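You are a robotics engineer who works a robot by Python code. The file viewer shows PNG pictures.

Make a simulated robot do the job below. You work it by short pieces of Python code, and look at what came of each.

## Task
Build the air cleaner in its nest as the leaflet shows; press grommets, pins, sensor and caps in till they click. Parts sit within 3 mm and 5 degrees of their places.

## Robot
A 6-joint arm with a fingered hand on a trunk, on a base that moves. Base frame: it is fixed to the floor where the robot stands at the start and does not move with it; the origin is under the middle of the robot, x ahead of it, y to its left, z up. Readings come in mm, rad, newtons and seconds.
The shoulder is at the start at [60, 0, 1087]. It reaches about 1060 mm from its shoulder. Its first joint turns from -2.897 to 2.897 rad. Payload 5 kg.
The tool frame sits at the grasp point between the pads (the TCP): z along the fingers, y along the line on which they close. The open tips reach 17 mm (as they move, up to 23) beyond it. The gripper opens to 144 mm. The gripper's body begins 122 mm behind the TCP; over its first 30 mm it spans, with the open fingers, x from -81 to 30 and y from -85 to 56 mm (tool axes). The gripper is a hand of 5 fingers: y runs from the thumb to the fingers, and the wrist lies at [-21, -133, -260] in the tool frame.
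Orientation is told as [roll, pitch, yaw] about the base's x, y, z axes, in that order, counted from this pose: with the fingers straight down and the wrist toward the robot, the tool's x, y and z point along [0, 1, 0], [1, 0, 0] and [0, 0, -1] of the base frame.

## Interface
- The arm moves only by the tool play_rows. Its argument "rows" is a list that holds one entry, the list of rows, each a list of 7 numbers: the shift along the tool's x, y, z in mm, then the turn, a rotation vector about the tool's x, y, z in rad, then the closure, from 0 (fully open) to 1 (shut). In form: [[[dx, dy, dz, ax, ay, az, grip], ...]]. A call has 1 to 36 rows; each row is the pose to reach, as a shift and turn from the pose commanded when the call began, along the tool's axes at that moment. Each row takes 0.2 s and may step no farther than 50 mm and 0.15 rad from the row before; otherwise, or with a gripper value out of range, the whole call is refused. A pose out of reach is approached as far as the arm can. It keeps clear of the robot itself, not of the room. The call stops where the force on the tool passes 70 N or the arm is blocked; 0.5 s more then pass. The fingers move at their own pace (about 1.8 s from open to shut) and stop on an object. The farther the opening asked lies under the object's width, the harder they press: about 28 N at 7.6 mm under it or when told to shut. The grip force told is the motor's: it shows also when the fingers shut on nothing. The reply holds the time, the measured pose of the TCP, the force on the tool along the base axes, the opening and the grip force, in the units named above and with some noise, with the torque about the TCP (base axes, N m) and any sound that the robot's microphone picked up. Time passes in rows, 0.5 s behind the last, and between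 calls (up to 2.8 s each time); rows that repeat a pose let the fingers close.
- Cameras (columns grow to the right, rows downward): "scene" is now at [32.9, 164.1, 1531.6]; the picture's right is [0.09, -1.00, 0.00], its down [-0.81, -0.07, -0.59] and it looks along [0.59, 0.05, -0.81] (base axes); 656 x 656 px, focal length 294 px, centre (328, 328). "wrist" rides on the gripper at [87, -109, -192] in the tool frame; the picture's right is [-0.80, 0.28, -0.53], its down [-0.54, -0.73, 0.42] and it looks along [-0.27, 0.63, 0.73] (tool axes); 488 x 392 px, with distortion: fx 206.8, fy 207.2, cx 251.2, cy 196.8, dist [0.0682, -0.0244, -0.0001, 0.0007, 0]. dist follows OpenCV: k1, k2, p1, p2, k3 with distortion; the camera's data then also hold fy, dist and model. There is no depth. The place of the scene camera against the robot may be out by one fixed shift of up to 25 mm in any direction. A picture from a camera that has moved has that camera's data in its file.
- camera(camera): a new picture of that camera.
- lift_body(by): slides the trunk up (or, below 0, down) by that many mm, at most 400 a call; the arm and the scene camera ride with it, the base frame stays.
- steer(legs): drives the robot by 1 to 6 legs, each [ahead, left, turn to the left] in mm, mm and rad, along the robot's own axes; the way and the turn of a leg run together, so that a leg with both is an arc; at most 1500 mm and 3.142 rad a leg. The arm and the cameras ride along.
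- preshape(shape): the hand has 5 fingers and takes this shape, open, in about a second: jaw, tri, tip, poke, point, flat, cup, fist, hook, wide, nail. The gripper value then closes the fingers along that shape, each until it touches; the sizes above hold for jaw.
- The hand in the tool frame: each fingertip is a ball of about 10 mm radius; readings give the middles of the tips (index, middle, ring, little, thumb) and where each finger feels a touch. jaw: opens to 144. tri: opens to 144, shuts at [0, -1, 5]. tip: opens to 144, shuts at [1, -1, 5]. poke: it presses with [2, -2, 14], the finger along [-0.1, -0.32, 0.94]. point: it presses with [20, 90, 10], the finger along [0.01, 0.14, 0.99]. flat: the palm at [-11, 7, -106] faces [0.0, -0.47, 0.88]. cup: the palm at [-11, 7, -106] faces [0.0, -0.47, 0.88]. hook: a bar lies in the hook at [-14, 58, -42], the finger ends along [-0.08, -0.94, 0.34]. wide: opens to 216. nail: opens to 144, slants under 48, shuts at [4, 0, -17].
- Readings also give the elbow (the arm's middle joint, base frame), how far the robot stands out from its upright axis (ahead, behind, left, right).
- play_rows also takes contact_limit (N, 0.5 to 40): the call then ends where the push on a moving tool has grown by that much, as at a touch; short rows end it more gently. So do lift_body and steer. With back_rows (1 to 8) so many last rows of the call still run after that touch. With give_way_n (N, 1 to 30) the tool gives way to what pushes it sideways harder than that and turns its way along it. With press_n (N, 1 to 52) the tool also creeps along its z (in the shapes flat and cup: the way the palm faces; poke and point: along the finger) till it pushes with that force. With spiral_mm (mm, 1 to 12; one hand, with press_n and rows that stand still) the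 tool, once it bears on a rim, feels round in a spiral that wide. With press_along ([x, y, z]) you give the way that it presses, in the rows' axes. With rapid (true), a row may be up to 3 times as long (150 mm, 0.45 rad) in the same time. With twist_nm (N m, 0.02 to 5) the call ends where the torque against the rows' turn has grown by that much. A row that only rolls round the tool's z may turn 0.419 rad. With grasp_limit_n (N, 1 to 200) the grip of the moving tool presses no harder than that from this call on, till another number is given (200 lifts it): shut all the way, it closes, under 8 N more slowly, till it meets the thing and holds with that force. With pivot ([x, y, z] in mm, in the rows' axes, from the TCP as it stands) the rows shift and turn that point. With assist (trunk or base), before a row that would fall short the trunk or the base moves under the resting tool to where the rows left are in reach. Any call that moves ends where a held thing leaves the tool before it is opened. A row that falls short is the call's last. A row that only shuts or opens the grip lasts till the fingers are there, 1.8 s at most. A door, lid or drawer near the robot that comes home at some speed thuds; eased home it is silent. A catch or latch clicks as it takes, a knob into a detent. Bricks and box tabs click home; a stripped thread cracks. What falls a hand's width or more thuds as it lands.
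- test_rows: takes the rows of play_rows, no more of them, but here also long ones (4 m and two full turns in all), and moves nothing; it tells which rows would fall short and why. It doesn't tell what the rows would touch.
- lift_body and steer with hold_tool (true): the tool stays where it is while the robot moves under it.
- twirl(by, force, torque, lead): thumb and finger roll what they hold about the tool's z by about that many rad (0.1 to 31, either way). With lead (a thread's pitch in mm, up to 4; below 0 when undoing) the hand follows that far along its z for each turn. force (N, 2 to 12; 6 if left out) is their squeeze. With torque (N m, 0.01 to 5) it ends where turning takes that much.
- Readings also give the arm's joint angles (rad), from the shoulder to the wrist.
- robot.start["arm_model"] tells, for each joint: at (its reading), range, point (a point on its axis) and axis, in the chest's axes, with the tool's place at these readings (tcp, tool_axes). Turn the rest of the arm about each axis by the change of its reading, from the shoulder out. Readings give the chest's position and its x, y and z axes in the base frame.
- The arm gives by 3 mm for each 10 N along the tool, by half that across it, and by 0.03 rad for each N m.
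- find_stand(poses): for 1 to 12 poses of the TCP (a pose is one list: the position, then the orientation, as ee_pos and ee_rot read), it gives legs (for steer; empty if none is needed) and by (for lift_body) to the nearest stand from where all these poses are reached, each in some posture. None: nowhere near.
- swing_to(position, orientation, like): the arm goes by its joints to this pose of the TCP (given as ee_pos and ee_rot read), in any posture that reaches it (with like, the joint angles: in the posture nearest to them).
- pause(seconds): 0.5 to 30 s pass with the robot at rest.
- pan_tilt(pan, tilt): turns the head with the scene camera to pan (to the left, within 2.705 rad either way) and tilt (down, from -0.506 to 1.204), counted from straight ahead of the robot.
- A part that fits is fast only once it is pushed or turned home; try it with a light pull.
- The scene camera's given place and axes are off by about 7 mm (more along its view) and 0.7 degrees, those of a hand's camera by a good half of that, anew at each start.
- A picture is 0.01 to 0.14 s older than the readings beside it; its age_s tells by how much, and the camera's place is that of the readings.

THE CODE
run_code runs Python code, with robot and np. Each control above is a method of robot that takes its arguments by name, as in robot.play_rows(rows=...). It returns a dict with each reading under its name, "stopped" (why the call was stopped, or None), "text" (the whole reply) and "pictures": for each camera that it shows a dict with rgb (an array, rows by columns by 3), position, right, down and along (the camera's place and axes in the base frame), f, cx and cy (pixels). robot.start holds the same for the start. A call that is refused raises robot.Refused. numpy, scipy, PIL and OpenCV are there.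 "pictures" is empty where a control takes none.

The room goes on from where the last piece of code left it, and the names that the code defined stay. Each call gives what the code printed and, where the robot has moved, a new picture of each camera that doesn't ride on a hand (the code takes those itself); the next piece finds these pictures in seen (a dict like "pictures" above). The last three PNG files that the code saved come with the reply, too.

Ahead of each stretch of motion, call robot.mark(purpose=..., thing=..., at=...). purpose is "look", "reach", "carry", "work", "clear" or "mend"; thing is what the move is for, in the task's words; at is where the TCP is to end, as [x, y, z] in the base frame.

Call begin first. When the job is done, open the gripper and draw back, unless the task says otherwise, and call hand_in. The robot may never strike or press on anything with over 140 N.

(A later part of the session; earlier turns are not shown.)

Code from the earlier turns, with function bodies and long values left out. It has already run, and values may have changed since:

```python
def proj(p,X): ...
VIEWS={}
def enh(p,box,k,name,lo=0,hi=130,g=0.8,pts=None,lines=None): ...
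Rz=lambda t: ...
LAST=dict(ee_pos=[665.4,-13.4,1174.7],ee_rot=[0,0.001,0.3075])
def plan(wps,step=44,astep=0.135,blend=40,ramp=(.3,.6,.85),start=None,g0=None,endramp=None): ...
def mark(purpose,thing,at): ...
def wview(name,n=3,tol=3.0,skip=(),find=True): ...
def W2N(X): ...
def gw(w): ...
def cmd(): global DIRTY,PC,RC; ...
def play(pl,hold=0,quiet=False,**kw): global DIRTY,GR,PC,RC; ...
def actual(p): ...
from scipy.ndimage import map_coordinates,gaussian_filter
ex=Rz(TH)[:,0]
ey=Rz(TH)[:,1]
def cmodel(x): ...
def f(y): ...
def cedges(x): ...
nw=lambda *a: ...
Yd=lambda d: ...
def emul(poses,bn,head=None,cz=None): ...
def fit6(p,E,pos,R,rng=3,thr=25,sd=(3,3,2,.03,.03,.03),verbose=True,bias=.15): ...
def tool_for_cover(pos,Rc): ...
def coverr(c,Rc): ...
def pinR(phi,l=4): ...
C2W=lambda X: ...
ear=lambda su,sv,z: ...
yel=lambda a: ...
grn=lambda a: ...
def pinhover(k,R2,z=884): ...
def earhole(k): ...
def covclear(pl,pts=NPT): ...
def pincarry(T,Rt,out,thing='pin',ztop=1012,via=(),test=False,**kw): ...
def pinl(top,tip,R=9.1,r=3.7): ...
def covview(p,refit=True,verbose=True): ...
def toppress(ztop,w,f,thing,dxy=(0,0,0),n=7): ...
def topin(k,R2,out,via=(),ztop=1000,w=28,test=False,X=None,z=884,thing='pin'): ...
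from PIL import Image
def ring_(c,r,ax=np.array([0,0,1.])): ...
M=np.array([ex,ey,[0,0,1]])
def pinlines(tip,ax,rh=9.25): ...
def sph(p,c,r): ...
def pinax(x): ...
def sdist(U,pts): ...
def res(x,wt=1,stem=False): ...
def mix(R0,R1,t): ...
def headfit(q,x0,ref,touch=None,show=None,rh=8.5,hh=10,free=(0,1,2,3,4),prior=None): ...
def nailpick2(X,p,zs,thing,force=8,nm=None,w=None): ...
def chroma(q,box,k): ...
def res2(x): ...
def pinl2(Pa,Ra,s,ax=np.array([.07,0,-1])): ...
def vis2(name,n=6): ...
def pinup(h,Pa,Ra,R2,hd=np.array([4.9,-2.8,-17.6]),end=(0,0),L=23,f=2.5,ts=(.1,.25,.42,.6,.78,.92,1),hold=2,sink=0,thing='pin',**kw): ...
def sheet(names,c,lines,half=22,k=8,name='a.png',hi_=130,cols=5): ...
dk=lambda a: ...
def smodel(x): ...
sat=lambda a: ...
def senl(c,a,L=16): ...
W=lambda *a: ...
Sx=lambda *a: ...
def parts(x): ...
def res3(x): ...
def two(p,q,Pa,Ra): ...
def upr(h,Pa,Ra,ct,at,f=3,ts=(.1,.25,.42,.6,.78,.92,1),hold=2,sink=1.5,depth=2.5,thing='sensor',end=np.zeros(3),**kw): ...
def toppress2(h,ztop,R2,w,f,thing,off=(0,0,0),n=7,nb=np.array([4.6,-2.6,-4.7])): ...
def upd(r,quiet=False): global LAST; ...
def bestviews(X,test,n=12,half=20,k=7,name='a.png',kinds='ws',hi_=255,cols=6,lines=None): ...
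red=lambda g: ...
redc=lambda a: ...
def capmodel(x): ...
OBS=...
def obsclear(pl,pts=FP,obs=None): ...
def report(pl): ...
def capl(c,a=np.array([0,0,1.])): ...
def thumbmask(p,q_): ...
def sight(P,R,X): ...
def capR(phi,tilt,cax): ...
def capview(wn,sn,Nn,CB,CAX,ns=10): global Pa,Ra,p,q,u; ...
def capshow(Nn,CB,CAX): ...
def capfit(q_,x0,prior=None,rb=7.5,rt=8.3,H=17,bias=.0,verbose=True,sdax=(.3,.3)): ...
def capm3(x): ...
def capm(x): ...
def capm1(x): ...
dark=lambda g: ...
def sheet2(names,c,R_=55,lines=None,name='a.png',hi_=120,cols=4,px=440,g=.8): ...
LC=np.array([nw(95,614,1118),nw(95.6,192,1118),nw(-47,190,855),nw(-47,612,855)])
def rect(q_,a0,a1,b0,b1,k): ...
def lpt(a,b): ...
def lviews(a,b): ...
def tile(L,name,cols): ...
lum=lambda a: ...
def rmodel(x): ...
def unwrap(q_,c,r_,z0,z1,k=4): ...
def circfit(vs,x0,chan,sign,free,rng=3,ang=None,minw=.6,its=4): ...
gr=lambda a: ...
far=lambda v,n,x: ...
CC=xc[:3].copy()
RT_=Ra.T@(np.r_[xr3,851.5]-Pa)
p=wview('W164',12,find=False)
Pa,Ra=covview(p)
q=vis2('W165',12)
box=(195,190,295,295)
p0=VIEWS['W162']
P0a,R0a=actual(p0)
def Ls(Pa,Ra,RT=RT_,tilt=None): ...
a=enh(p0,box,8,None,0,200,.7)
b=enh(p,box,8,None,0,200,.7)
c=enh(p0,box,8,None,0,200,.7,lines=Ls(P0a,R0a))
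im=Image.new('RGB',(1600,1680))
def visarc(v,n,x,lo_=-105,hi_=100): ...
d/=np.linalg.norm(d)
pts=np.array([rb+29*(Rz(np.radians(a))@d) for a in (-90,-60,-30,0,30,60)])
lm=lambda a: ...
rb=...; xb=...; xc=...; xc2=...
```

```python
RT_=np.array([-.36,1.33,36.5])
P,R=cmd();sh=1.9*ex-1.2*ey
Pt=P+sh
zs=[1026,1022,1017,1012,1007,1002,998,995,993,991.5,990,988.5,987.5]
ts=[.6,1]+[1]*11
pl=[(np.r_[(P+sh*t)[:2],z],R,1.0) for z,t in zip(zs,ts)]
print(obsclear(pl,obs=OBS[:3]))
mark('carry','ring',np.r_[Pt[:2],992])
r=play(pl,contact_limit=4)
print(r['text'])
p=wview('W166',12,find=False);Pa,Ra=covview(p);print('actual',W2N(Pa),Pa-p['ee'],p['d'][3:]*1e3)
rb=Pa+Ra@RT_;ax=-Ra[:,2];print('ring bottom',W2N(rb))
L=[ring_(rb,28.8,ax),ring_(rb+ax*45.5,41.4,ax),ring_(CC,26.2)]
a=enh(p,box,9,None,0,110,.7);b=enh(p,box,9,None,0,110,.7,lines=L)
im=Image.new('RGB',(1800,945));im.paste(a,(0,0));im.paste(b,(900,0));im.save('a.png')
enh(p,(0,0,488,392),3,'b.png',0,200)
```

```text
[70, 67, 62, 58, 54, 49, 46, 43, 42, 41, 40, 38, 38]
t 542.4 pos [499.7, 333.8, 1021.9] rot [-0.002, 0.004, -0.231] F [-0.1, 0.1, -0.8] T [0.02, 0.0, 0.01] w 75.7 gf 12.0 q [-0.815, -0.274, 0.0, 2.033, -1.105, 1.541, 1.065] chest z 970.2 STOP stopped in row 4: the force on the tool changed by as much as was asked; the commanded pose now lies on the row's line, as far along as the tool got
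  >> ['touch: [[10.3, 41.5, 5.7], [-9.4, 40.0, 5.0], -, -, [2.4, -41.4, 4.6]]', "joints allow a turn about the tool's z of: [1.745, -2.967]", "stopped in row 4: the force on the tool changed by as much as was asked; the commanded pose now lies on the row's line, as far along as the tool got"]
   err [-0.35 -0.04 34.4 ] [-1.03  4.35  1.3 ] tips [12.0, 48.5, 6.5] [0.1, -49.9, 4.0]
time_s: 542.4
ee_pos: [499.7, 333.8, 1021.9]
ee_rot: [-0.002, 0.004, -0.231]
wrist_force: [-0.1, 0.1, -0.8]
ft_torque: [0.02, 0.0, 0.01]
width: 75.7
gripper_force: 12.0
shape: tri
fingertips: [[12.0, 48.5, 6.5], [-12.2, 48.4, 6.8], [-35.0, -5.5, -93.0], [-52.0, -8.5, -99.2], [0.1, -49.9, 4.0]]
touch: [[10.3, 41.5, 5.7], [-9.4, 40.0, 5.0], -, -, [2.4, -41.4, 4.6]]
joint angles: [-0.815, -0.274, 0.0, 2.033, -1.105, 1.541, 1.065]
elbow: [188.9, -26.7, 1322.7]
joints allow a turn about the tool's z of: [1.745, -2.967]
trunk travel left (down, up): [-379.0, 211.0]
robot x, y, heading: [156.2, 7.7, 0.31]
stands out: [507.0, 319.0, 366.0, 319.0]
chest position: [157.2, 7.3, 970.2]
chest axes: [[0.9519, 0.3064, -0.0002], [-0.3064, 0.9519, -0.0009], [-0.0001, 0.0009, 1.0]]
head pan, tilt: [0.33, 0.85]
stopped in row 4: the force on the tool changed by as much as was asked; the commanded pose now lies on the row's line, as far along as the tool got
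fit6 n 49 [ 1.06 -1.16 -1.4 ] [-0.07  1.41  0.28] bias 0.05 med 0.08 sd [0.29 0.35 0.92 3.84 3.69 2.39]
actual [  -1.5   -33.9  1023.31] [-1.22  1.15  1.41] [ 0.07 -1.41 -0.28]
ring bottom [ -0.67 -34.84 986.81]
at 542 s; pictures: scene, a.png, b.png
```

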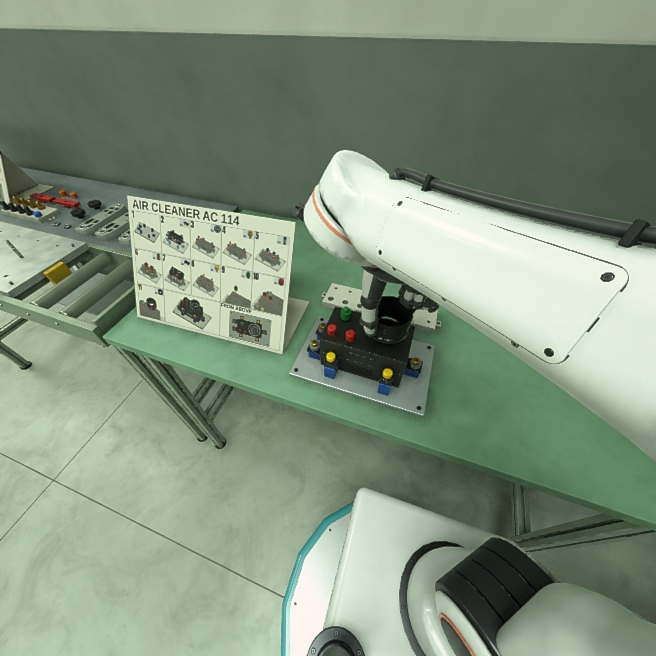

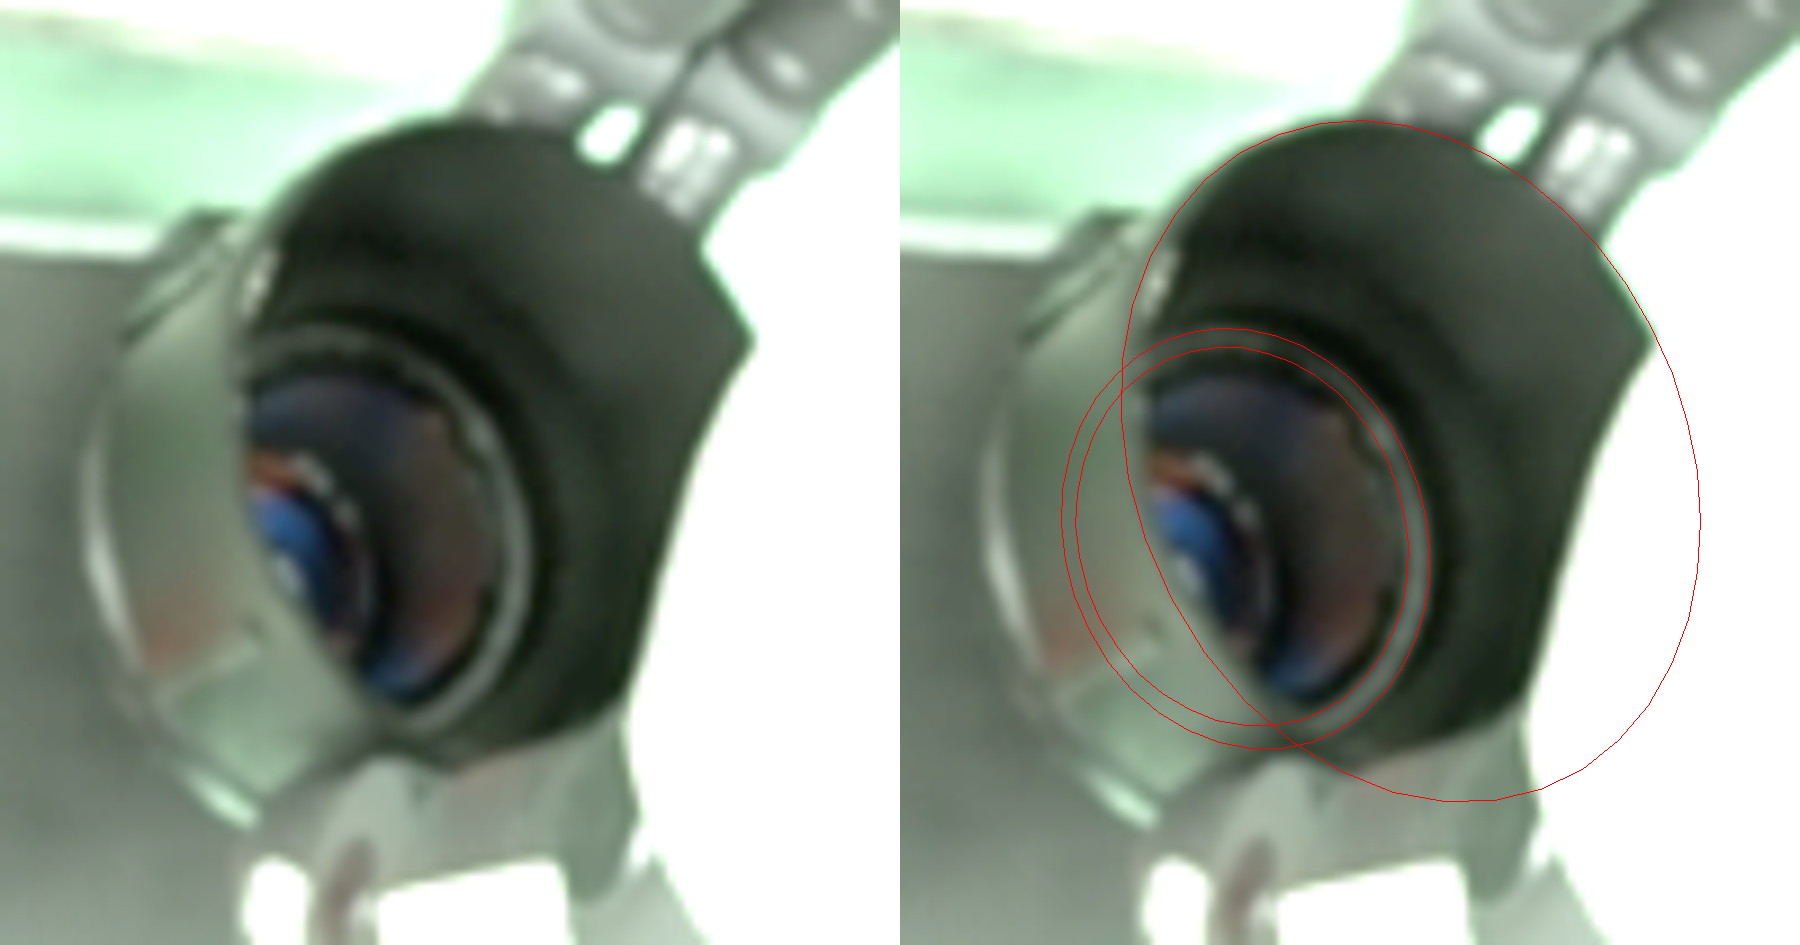

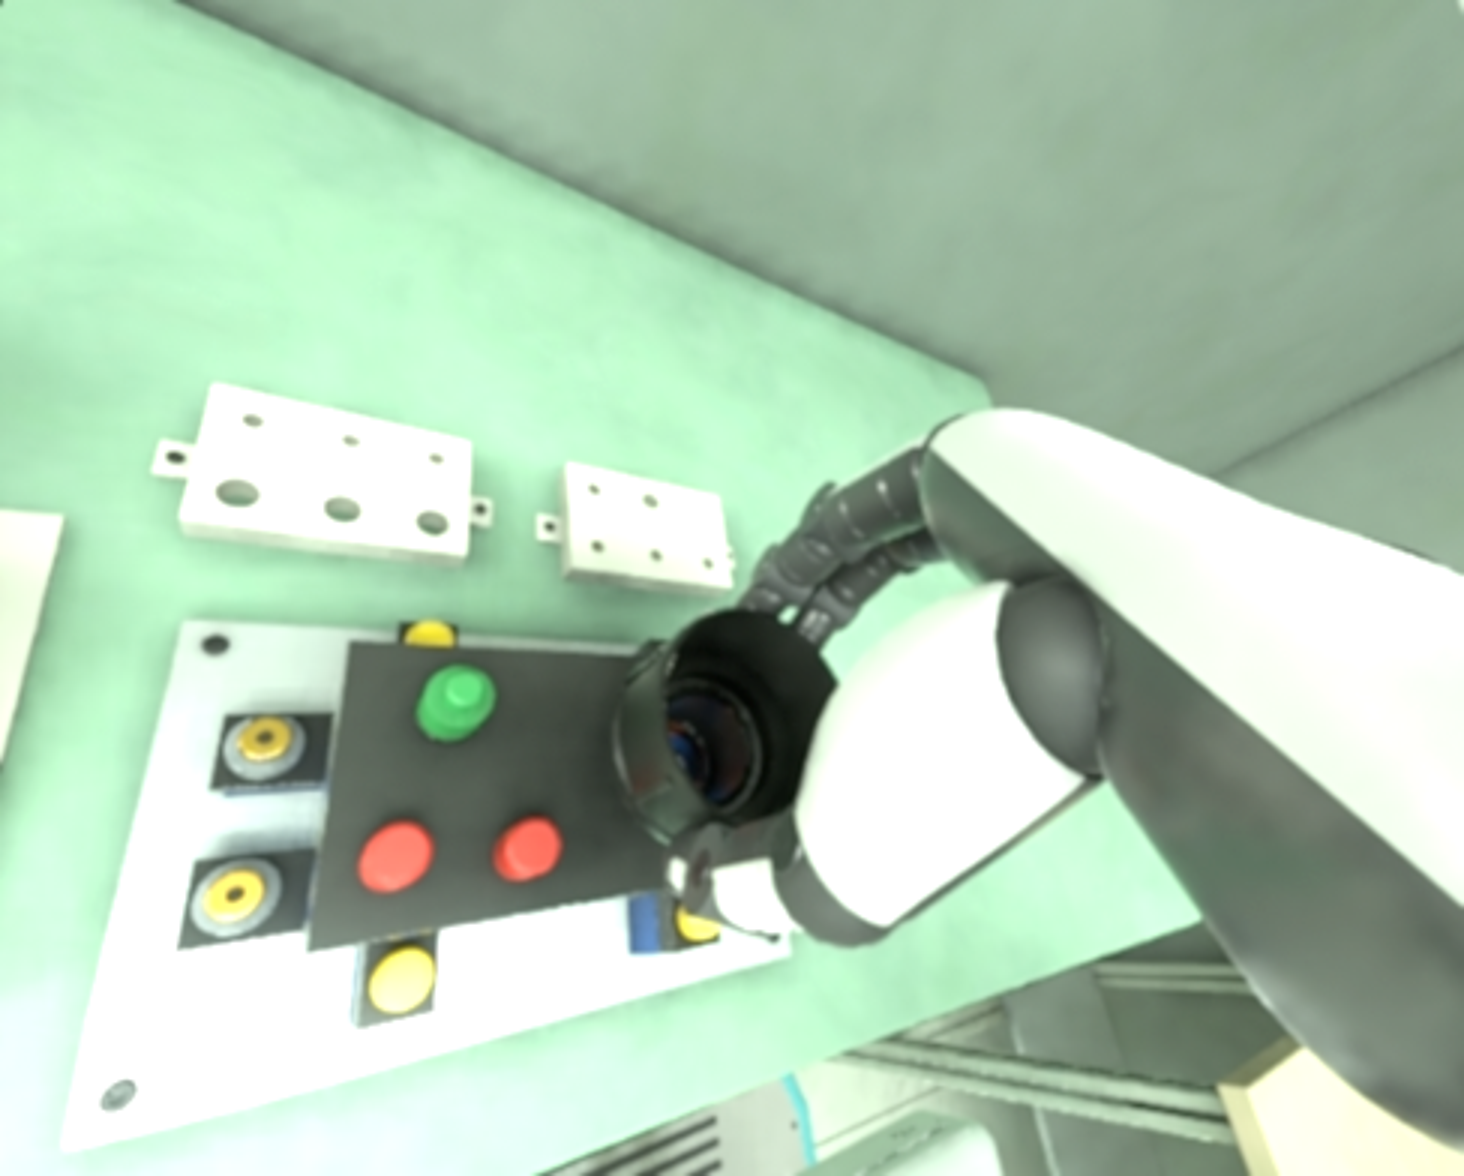

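```python
import os,glob
print(sorted(glob.glob('*.png'),key=os.path.getmtime)[-30:], os.getcwd())
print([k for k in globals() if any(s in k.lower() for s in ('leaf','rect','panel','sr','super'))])
print(list(VIEWS.keys())[:60])
```

```text
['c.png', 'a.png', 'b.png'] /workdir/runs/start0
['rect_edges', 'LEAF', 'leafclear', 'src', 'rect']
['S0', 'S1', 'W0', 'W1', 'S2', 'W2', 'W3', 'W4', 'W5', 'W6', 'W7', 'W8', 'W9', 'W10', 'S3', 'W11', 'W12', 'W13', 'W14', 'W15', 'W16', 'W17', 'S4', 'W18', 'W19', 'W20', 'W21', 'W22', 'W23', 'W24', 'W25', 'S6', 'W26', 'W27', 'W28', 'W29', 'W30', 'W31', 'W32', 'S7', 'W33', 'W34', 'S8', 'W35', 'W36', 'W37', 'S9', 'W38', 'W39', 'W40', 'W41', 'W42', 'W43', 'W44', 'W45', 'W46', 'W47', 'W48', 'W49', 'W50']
at 542 s; pictures: none, as the robot has not moved
```

```python
def lp(a,b):
    A,B=a/422,b/299;return LC[0]*(1-A)*(1-B)+LC[1]*A*(1-B)+LC[2]*A*B+LC[3]*(1-A)*B
def best(a,b,n=4):
    out=[]
    for k_,v in VIEWS.items():
        try:
            X=np.array([lp(a-30,b-30),lp(a+30,b-30),lp(a+30,b+30),lp(a-30,b+30)])
            if ((X-v['position'])@v['along']).min()<50: continue
            U=proj(v,X);h,w=v['rgb'].shape[:2]
            if U.min()<0 or U[:,0].max()>w or U[:,1].max()>h: continue
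            ar=.5*abs(np.cross(U[2]-U[0],U[3]-U[1]));out.append((round(float(ar)),k_))
        except Exception as e: pass
    return sorted(out)[::-1][:n]
rows_=[]
for a,b in ((48,245),(160,245),(320,245)):
    B=best(a,b,4);print(B)
    rows_.append(np.hstack([rect(VIEWS[k_],a-50,a+50,b-50,b+50,4.4) for _,k_ in B]))
Image.fromarray((255*(np.vstack(rows_)/255.)**.7).astype(np.uint8)).save('a.png')
```

```text
[(1596, 'W35'), (1315, 'W49'), (1221, 'W16'), (1190, 'W13')]
[(1699, 'W20'), (1563, 'W21'), (1121, 'W148'), (1101, 'W153')]
[(6512, 'W53'), (6371, 'W54'), (6225, 'W52'), (6038, 'W55')]
at 542 s; pictures: a.png
```

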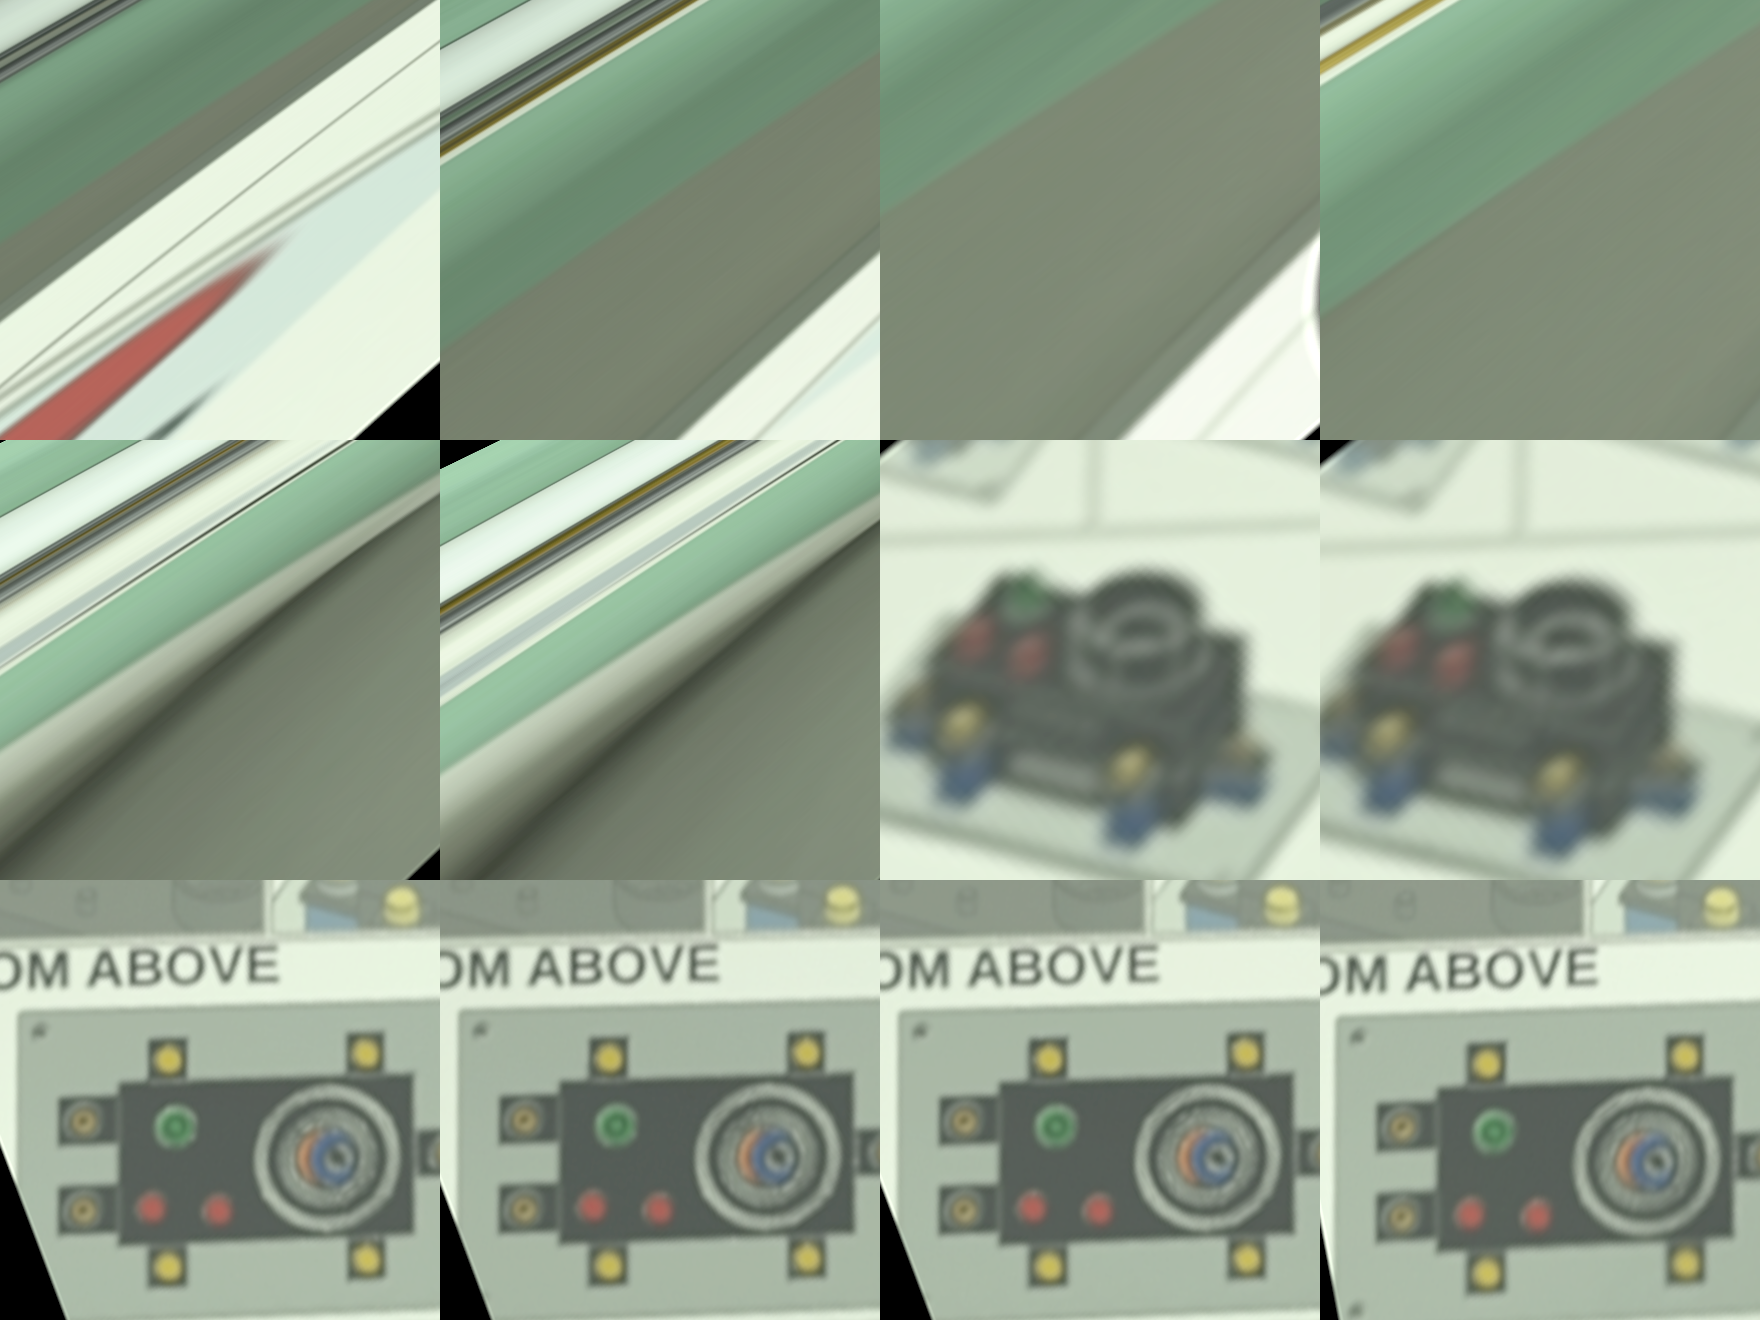

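```python
p=VIEWS['W166'];p1=VIEWS['W164']
def polar(v,c,angs,rs):
    d=c-v['position'];d[2]=0;d/=np.linalg.norm(d)
    out=[]
    lin=(v['rgb'].astype(float)/255)**2.2
    g=lin.mean(2)
    for a in angs:
        n=Rz(np.radians(a))@d;U=proj(v,c+rs[:,None]*n);out.append(map_coordinates(g,[U[:,1],U[:,0]],order=3))
    return np.array(out),d
rs=np.arange(16,40,.1);angs=np.arange(-130,121,1.)
A1,d=polar(p,CC.copy(),angs,rs);A0,_=polar(p1,CC.copy(),angs,rs)
print('away dir in nest',M@d)
im=np.hstack([A0,A1]);im=np.clip(im/.12,0,1)**.5
Image.fromarray((im*255).astype(np.uint8)).resize((1440,1004),Image.BICUBIC).save('a.png')
for a in range(-105,91,15):
    i=np.abs(angs-a)<=6
    pr0=A0[i].mean(0);pr=A1[i].mean(0);m=(rs>24)&(rs<32);j=np.argmax(pr*m);lev=pr0[(rs>28)&(rs<31)].max()
    w=(rs>rs[j]-3)&(rs<rs[j]+3);bg=(pr[w][0]+pr[w][-1])/2
    print(a,'peak r %.1f'%rs[j],'peak/lev %.2f'%(pr[j]/lev),'width %.2f'%((pr[w]-bg).sum()*.1/(lev-bg)),'lev %.3f bg %.3f'%(lev,bg))
```

```text
away dir in nest [ 0.37 -0.93  0.  ]
-105 peak r 31.9 peak/lev 4.42 width -1.11 lev 0.005 bg 0.016
-90 peak r 27.7 peak/lev 0.83 width 2.08 lev 0.009 bg 0.001
-75 peak r 27.7 peak/lev 0.64 width 1.67 lev 0.013 bg 0.001
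-60 peak r 27.7 peak/lev 0.57 width 1.57 lev 0.015 bg 0.000
-45 peak r 27.9 peak/lev 0.58 width 1.64 lev 0.016 bg 0.001
-30 peak r 27.8 peak/lev 0.59 width 1.59 lev 0.014 bg 0.001
-15 peak r 27.6 peak/lev 0.37 width 0.97 lev 0.015 bg 0.001
0 peak r 27.5 peak/lev 0.39 width 1.08 lev 0.012 bg 0.001
15 peak r 27.7 peak/lev 0.37 width 1.02 lev 0.009 bg 0.001
30 peak r 27.9 peak/lev 0.19 width 0.51 lev 0.007 bg 0.000
45 peak r 27.9 peak/lev 0.09 width 0.24 lev 0.005 bg 0.000
60 peak r 27.6 peak/lev 0.49 width 1.38 lev 0.003 bg 0.000
75 peak r 27.6 peak/lev 0.65 width 1.93 lev 0.004 bg 0.000
90 peak r 31.9 peak/lev 0.35 width -17.05 lev 0.012 bg 0.011
at 542 s; pictures: a.png
```

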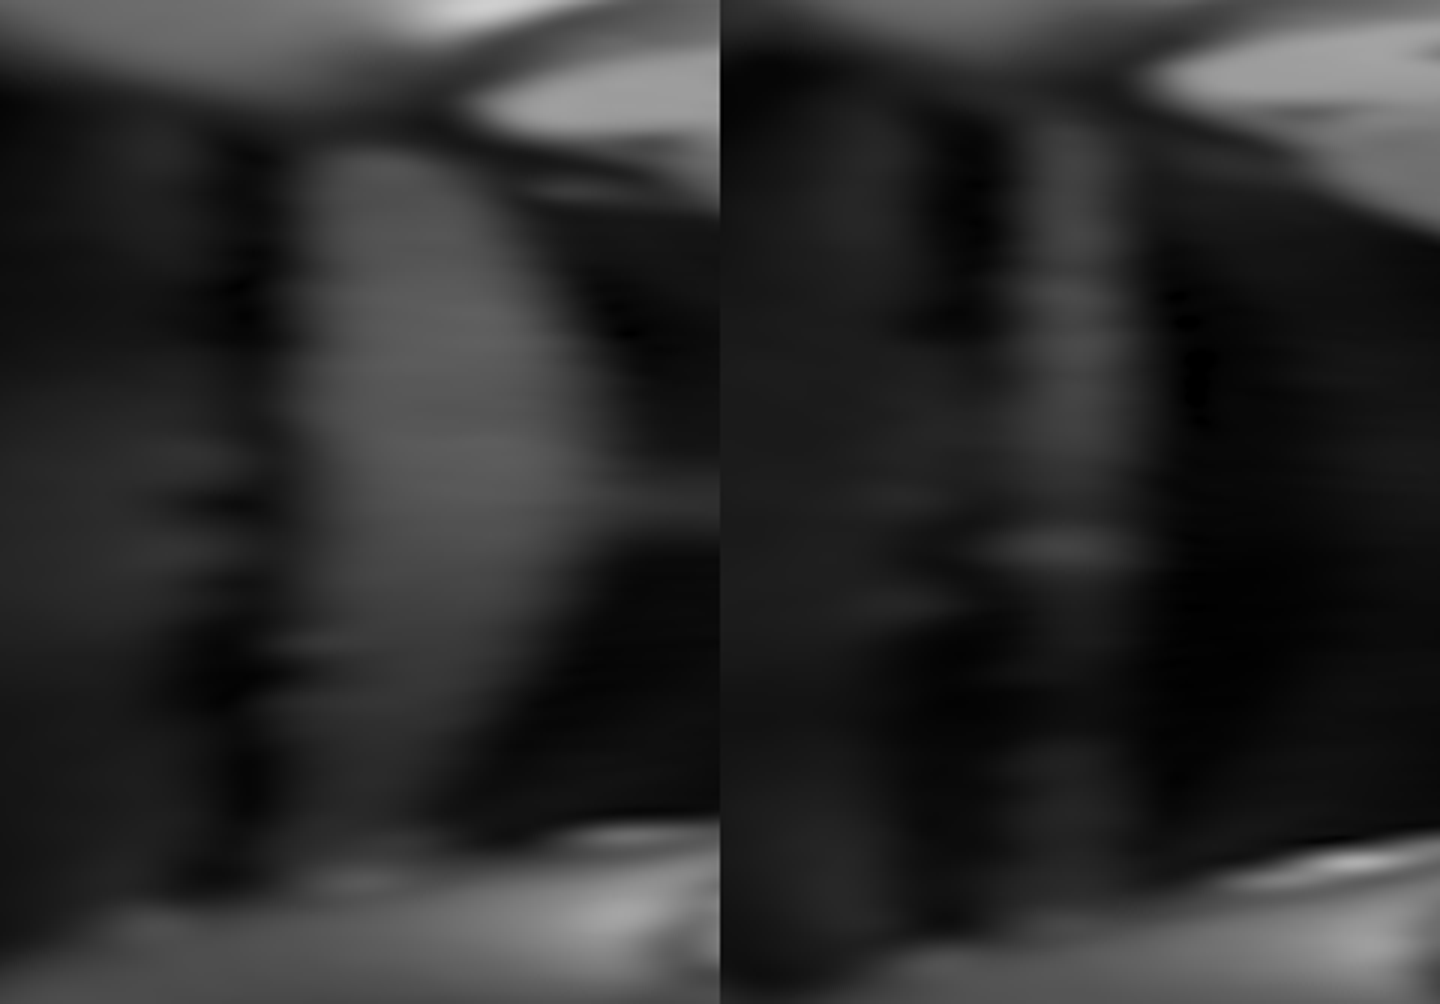

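```python
P,R=cmd();print(P,LAST['ee_pos'])
Pm=np.array(LAST['ee_pos'])
T=P+1.2*d
pl=[(T+[0,0,.3],R,1.0)]+[(T,R,1.0)]*11
mark('work','ring',np.r_[T[:2],992])
r=play(pl,press_n=4)
print(r['text'])
p=wview('W167',12,find=False);Pa,Ra=covview(p);print('actual',W2N(Pa),Pa-p['ee'],p['d'][3:]*1e3)
rb=Pa+Ra@RT_;ax=-Ra[:,2];print('ring bottom',W2N(rb))
L=[ring_(rb,28.8,ax),ring_(rb+ax*45.5,41.4,ax),ring_(CC,26.2)]
a=enh(p,box,9,None,0,110,.7);b=enh(p,box,9,None,0,110,.7,lines=L)
im=Image.new('RGB',(1800,945));im.paste(a,(0,0));im.paste(b,(900,0));im.save('a.png')
```

```text
[ 499.4   333.54 1022.69] [499.7, 333.8, 1021.9]
t 545.2 pos [499.9, 333.7, 1001.0] rot [-0.002, 0.004, -0.232] F [-0.1, 0.6, -0.9] T [-0.01, 0.03, 0.0] w 75.7 gf 12.2 q [-0.813, -0.269, 0.0, 2.077, -1.093, 1.489, 1.114] chest z 970.2  
  >> ['mean force: [-0.2, 0.25, -0.81]', 'touch: [[10.3, 41.3, 5.5], [-9.5, 39.4, 5.0], -, -, [2.1, -40.8, 3.3]]', "joints allow a turn about the tool's z of: [2.967, -2.967]"]
   err [ -0.24   1.1  -21.69] [-1.15  4.51  0.25] tips [12.0, 48.5, 6.5] [0.1, -49.9, 4.0]
time_s: 545.2
ee_pos: [499.9, 333.7, 1001.0]
ee_rot: [-0.002, 0.004, -0.232]
wrist_force: [-0.1, 0.6, -0.9]
mean force: [-0.2, 0.25, -0.81]
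ft_torque: [-0.01, 0.03, 0.0]
width: 75.7
gripper_force: 12.2
shape: tri
fingertips: [[12.0, 48.5, 6.5], [-12.2, 48.4, 6.8], [-35.0, -5.5, -93.0], [-52.0, -8.5, -99.2], [0.1, -49.9, 4.0]]
touch: [[10.3, 41.3, 5.5], [-9.5, 39.4, 5.0], -, -, [2.1, -40.8, 3.3]]
joint angles: [-0.813, -0.269, 0.0, 2.077, -1.093, 1.489, 1.114]
elbow: [187.1, -25.2, 1321.4]
joints allow a turn about the tool's z of: [2.967, -2.967]
trunk travel left (down, up): [-379.0, 211.0]
robot x, y, heading: [156.2, 7.7, 0.31]
stands out: [507.0, 319.0, 365.0, 319.0]
chest position: [157.2, 7.3, 970.2]
chest axes: [[0.9519, 0.3064, -0.0002], [-0.3064, 0.9519, -0.0009], [-0.0001, 0.0009, 1.0]]
head pan, tilt: [0.33, 0.85]
fit6 n 52 [ 0.96 -0.86 -2.91] [ 1.36 -1.64  0.21] bias 0.06 med 0.10 sd [0.2  0.31 0.65 4.02 3.73 2.03]
actual [  -1.    -34.33 1003.94] [-0.82  0.98  2.94] [-1.36  1.64 -0.21]
ring bottom [ -0.25 -35.3  967.44]
at 545 s; pictures: scene, a.png
```

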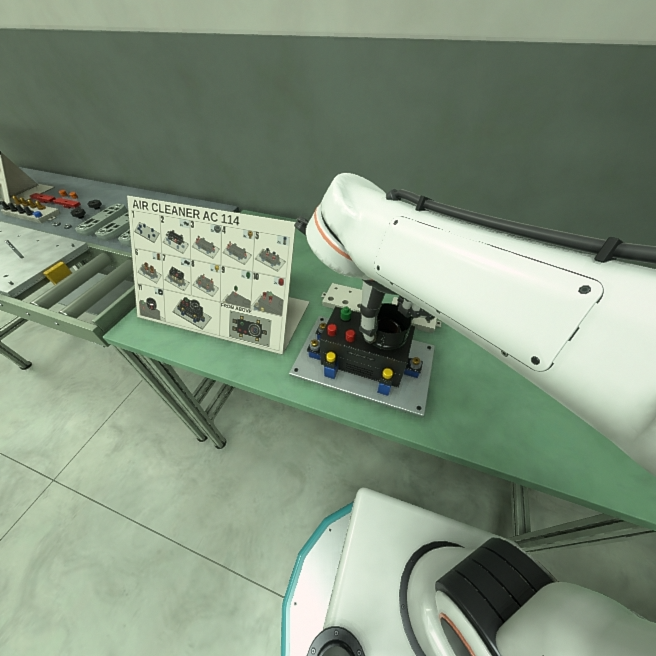

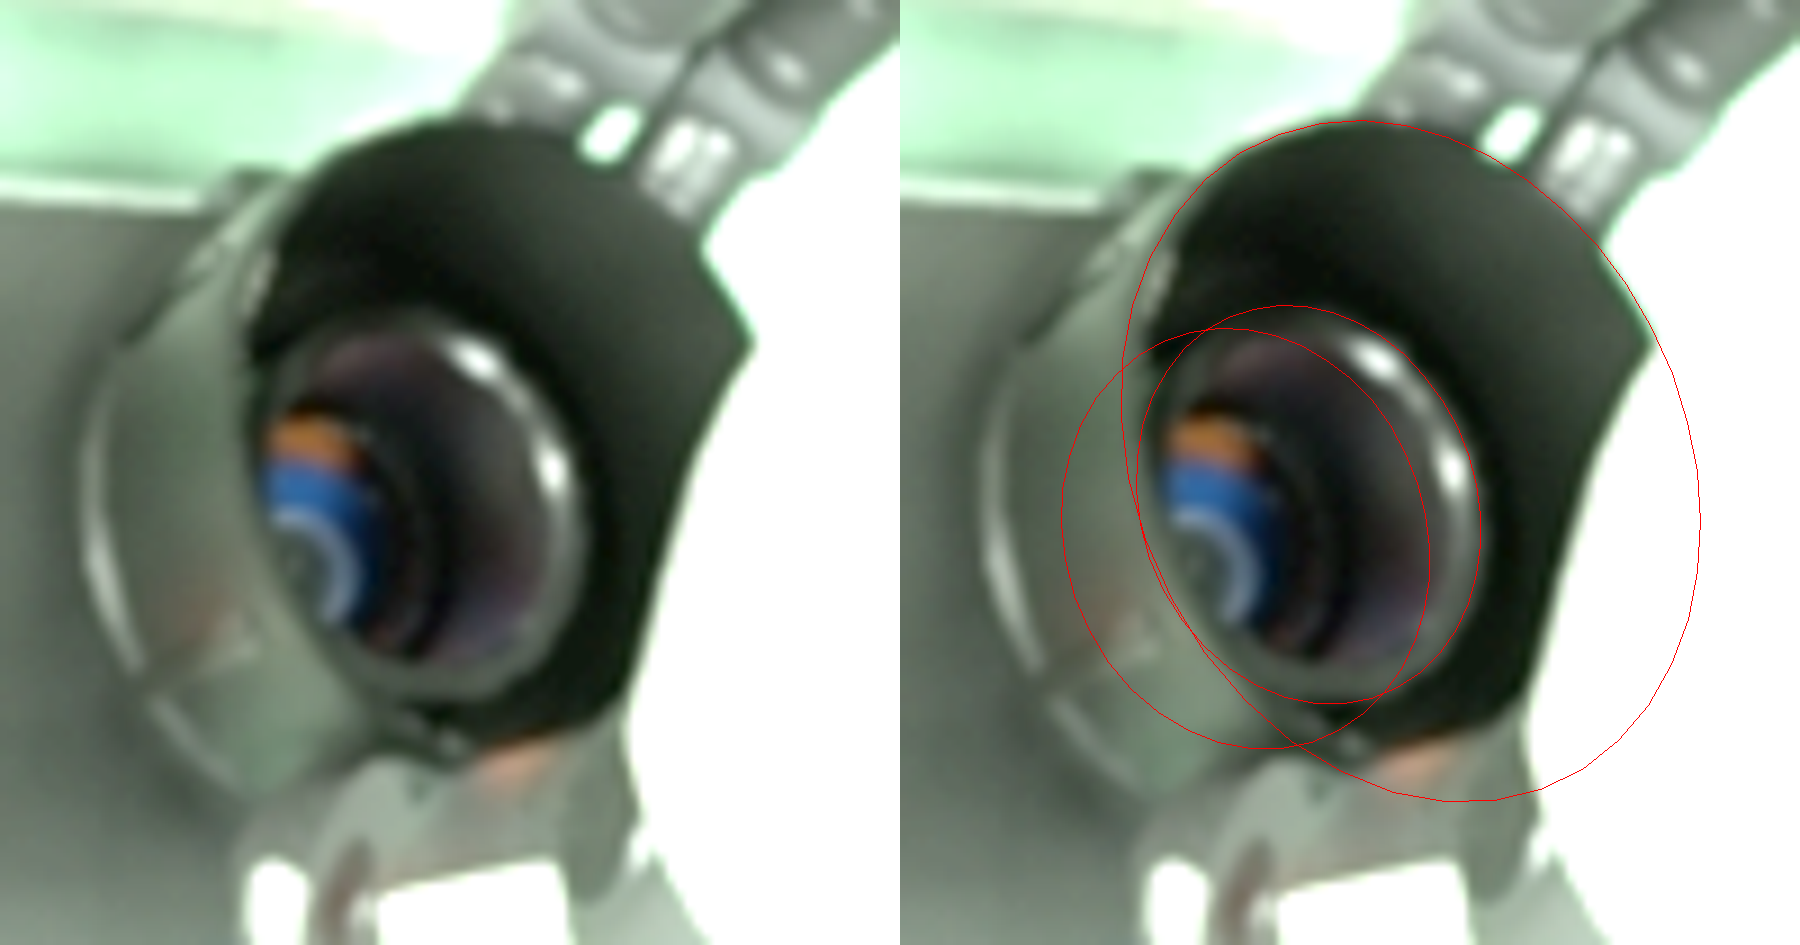

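```python
P,R=cmd();print(P)
pl=[(P-[0,0,z],R,1.0) for z in (1.5,3,4,4.5,4.5,4.5,4.5,4.5,4.5)]
mark('work','ring',np.r_[P[:2],991.5])
r=play(pl,press_n=7)
print(r['text'])
p=wview('W168',12,find=False);Pa,Ra=covview(p);print('actual',W2N(Pa),Pa-p['ee'],p['d'][3:]*1e3)
rb=Pa+Ra@RT_;ax=-Ra[:,2];print('ring bottom',W2N(rb))
L=[ring_(rb,28.8,ax),ring_(rb+ax*45.5,41.4,ax),ring_(CC,26.2)]
a=enh(p,box,9,None,0,110,.7);b=enh(p,box,9,None,0,110,.7,lines=L)
im=Image.new('RGB',(1800,945));im.paste(a,(0,0));im.paste(b,(900,0));im.save('a.png')
```

```text
[ 499.13  333.6  1002.52]
t 547.4 pos [498.4, 332.8, 992.1] rot [0.002, -0.001, -0.232] F [0.6, -1.1, 3.3] T [-0.02, -0.02, 0.02] w 69.7 gf 11.9 q [-0.817, -0.267, 0.0, 2.1, -1.094, 1.464, 1.145] chest z 970.2  
  >> ['mean force: [-0.56, -1.01, 6.31]', 'touch: [[11.0, 40.6, 6.4], [-11.1, 39.7, 5.3], -, -, [2.2, -41.0, 4.6]]', "joints allow a turn about the tool's z of: [2.967, -2.967]"]
   err [-0.73 -0.8  -5.92] [ 1.73 -1.28  0.22] tips [11.9, 47.0, 6.1] [0.4, -47.0, 4.2]
time_s: 547.4
ee_pos: [498.4, 332.8, 992.1]
ee_rot: [0.002, -0.001, -0.232]
wrist_force: [0.6, -1.1, 3.3]
mean force: [-0.56, -1.01, 6.31]
ft_torque: [-0.02, -0.02, 0.02]
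width: 69.7
gripper_force: 11.9
shape: tri
fingertips: [[11.9, 47.0, 6.1], [-13.0, 45.3, 5.2], [-35.8, -5.8, -93.9], [-52.0, -8.5, -99.2], [0.4, -47.0, 4.2]]
touch: [[11.0, 40.6, 6.4], [-11.1, 39.7, 5.3], -, -, [2.2, -41.0, 4.6]]
joint angles: [-0.817, -0.267, 0.0, 2.1, -1.094, 1.464, 1.145]
elbow: [191.8, -25.4, 1324.9]
joints allow a turn about the tool's z of: [2.967, -2.967]
trunk travel left (down, up): [-379.0, 211.0]
robot x, y, heading: [156.2, 7.7, 0.31]
stands out: [506.0, 319.0, 365.0, 319.0]
chest position: [157.0, 7.2, 970.2]
chest axes: [[0.9519, 0.3064, 0.0], [-0.3064, 0.9519, -0.0008], [-0.0003, 0.0007, 1.0]]
head pan, tilt: [0.33, 0.85]
fit6 n 53 [-0.31 -1.51 -2.75] [ 0.48  3.66 -0.73] bias 0.06 med 0.13 sd [0.18 0.26 0.63 3.7  6.39 2.22]
actual [ -1.71 -34.47 994.89] [0.04 1.55 2.79] [-0.48 -3.66  0.73]
ring bottom [ -0.58 -35.44 958.4 ]
at 547 s; pictures: scene, a.png
```

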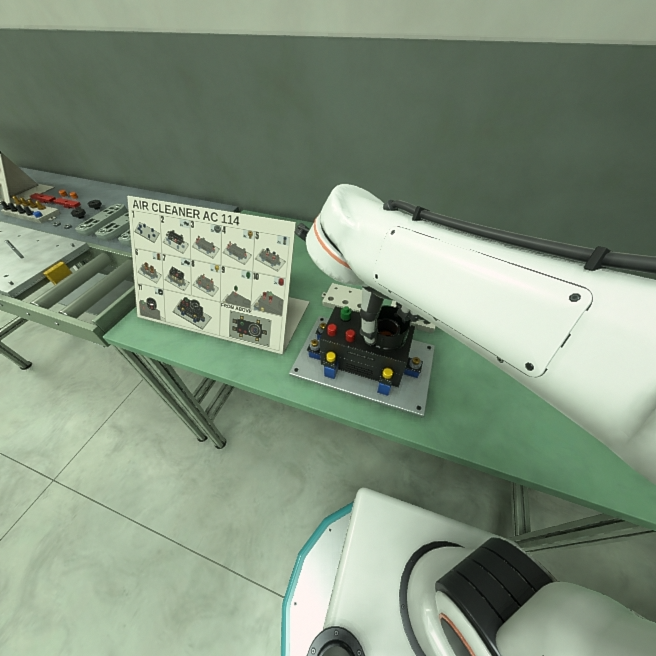

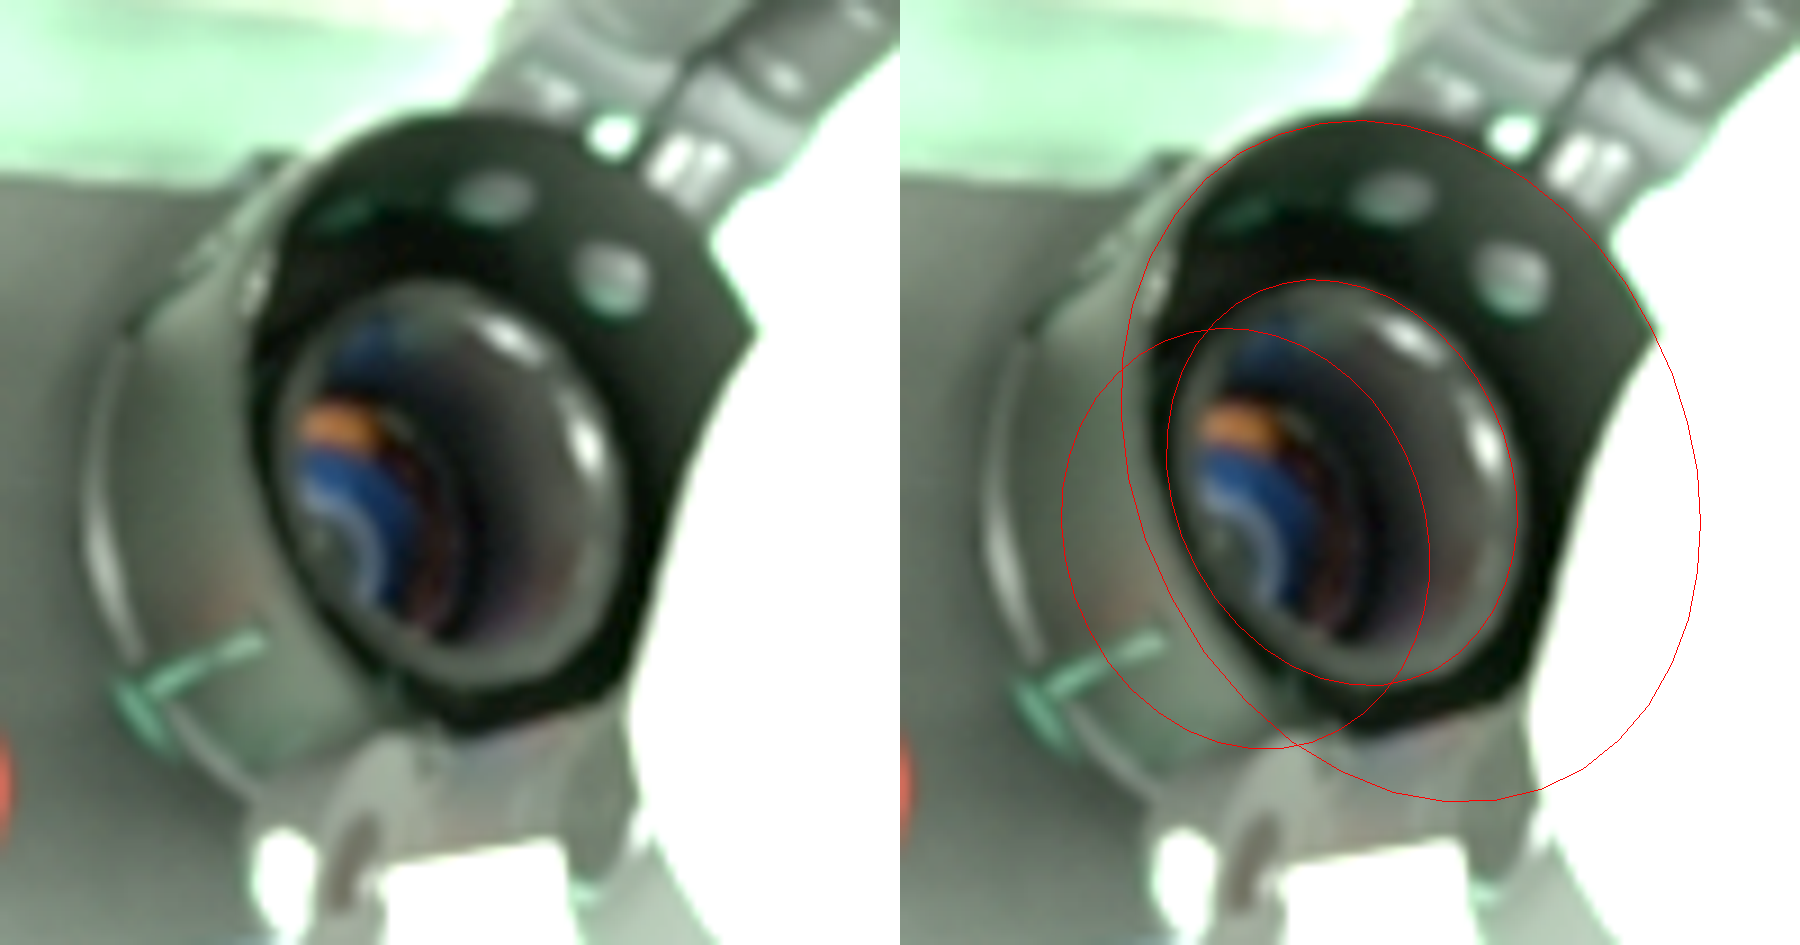

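```python
P,R=cmd();Pm=np.array(LAST['ee_pos']);z=max(P[2],Pm[2]-.3);print(P,Pm)
Pu=np.r_[P[:2],1075]
mark('clear','ring',Pu)
pl=[(np.r_[P[:2],z],R,gw(112)),(np.r_[P[:2],z+1],R,gw(112)),(np.r_[P[:2],z+4],R,gw(112))]
pl+=plan([(Pu,R,gw(125))],start=(pl[-1][0],R),g0=gw(112),step=30)
print(obsclear(pl,obs=OBS[:3]))
r=play(pl,hold=1,grasp_limit_n=200)
print(r['text'])
p=wview('W169',12,find=False);Pa,Ra=covview(p);print('actual',W2N(Pa),Pa-p['ee'],p['d'][3:]*1e3)
c0=np.r_[CC[:2],956.3]
L=[ring_(c0+[0,0,45.5],41.4),ring_(c0+[0,0,3],42.5),ring_(CC,26.2)]
u=proj(p,c0+[0,0,25])[0].astype(int);bx=(u[0]-50,u[1]-50,u[0]+50,u[1]+50)
a=enh(p,bx,9,None,0,130,.7);b=enh(p,bx,9,None,0,130,.7,lines=L)
im=Image.new('RGB',(1800,900));im.paste(a,(0,0));im.paste(b,(900,0));im.save('a.png')
enh(p,(0,0,488,392),3,'b.png',0,220)
```

```text
[499.15 333.89 990.68] [498.4 332.8 992.1]
[41, 42, 44, 52, 67, 91, 108, 117]
t 549.5 pos [499.8, 334.6, 1075.4] rot [0.0, 0.001, -0.234] F [-1.4, 0.1, -1.4] T [-0.01, -0.02, -0.01] w 125.0 gf 0.0 q [-0.817, -0.278, 0.0, 1.908, -1.145, 1.674, 0.932] chest z 970.2  
  >> ["joints allow a turn about the tool's z of: [1.222, -2.967]"]
   err [0.65 0.71 0.4 ] [ 0.15  1.12 -1.72] tips [13.1, 72.6, 5.6] [0.0, -74.0, 4.7]
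time_s: 549.5
ee_pos: [499.8, 334.6, 1075.4]
ee_rot: [0.0, 0.001, -0.234]
wrist_force: [-1.4, 0.1, -1.4]
ft_torque: [-0.01, -0.02, -0.01]
width: 125.0
gripper_force: 0.0
shape: tri
fingertips: [[13.1, 72.6, 5.6], [-11.9, 71.8, 5.8], [-36.6, -9.6, -79.1], [-51.2, -12.5, -88.3], [0.0, -74.0, 4.7]]
joint angles: [-0.817, -0.278, 0.0, 1.908, -1.145, 1.674, 0.932]
elbow: [187.9, -26.7, 1320.3]
joints allow a turn about the tool's z of: [1.222, -2.967]
trunk travel left (down, up): [-379.0, 211.0]
robot x, y, heading: [156.2, 7.6, 0.31]
stands out: [517.0, 319.0, 366.0, 319.0]
chest position: [157.2, 7.3, 970.2]
chest axes: [[0.9519, 0.3064, -0.0002], [-0.3064, 0.9519, -0.0008], [-0.0001, 0.0009, 1.0]]
head pan, tilt: [0.33, 0.85]
fit6 n 51 [-1.89 -0.27  6.  ] [-0.48  0.65 -1.36] bias 0.08 med 0.17 sd [0.77 0.44 1.95 4.01 4.08 2.92]
actual [   1.48  -34.95 1069.39] [ 1.84  0.21 -6.01] [ 0.48 -0.65  1.36]
at 550 s; pictures: scene, a.png, b.png
```

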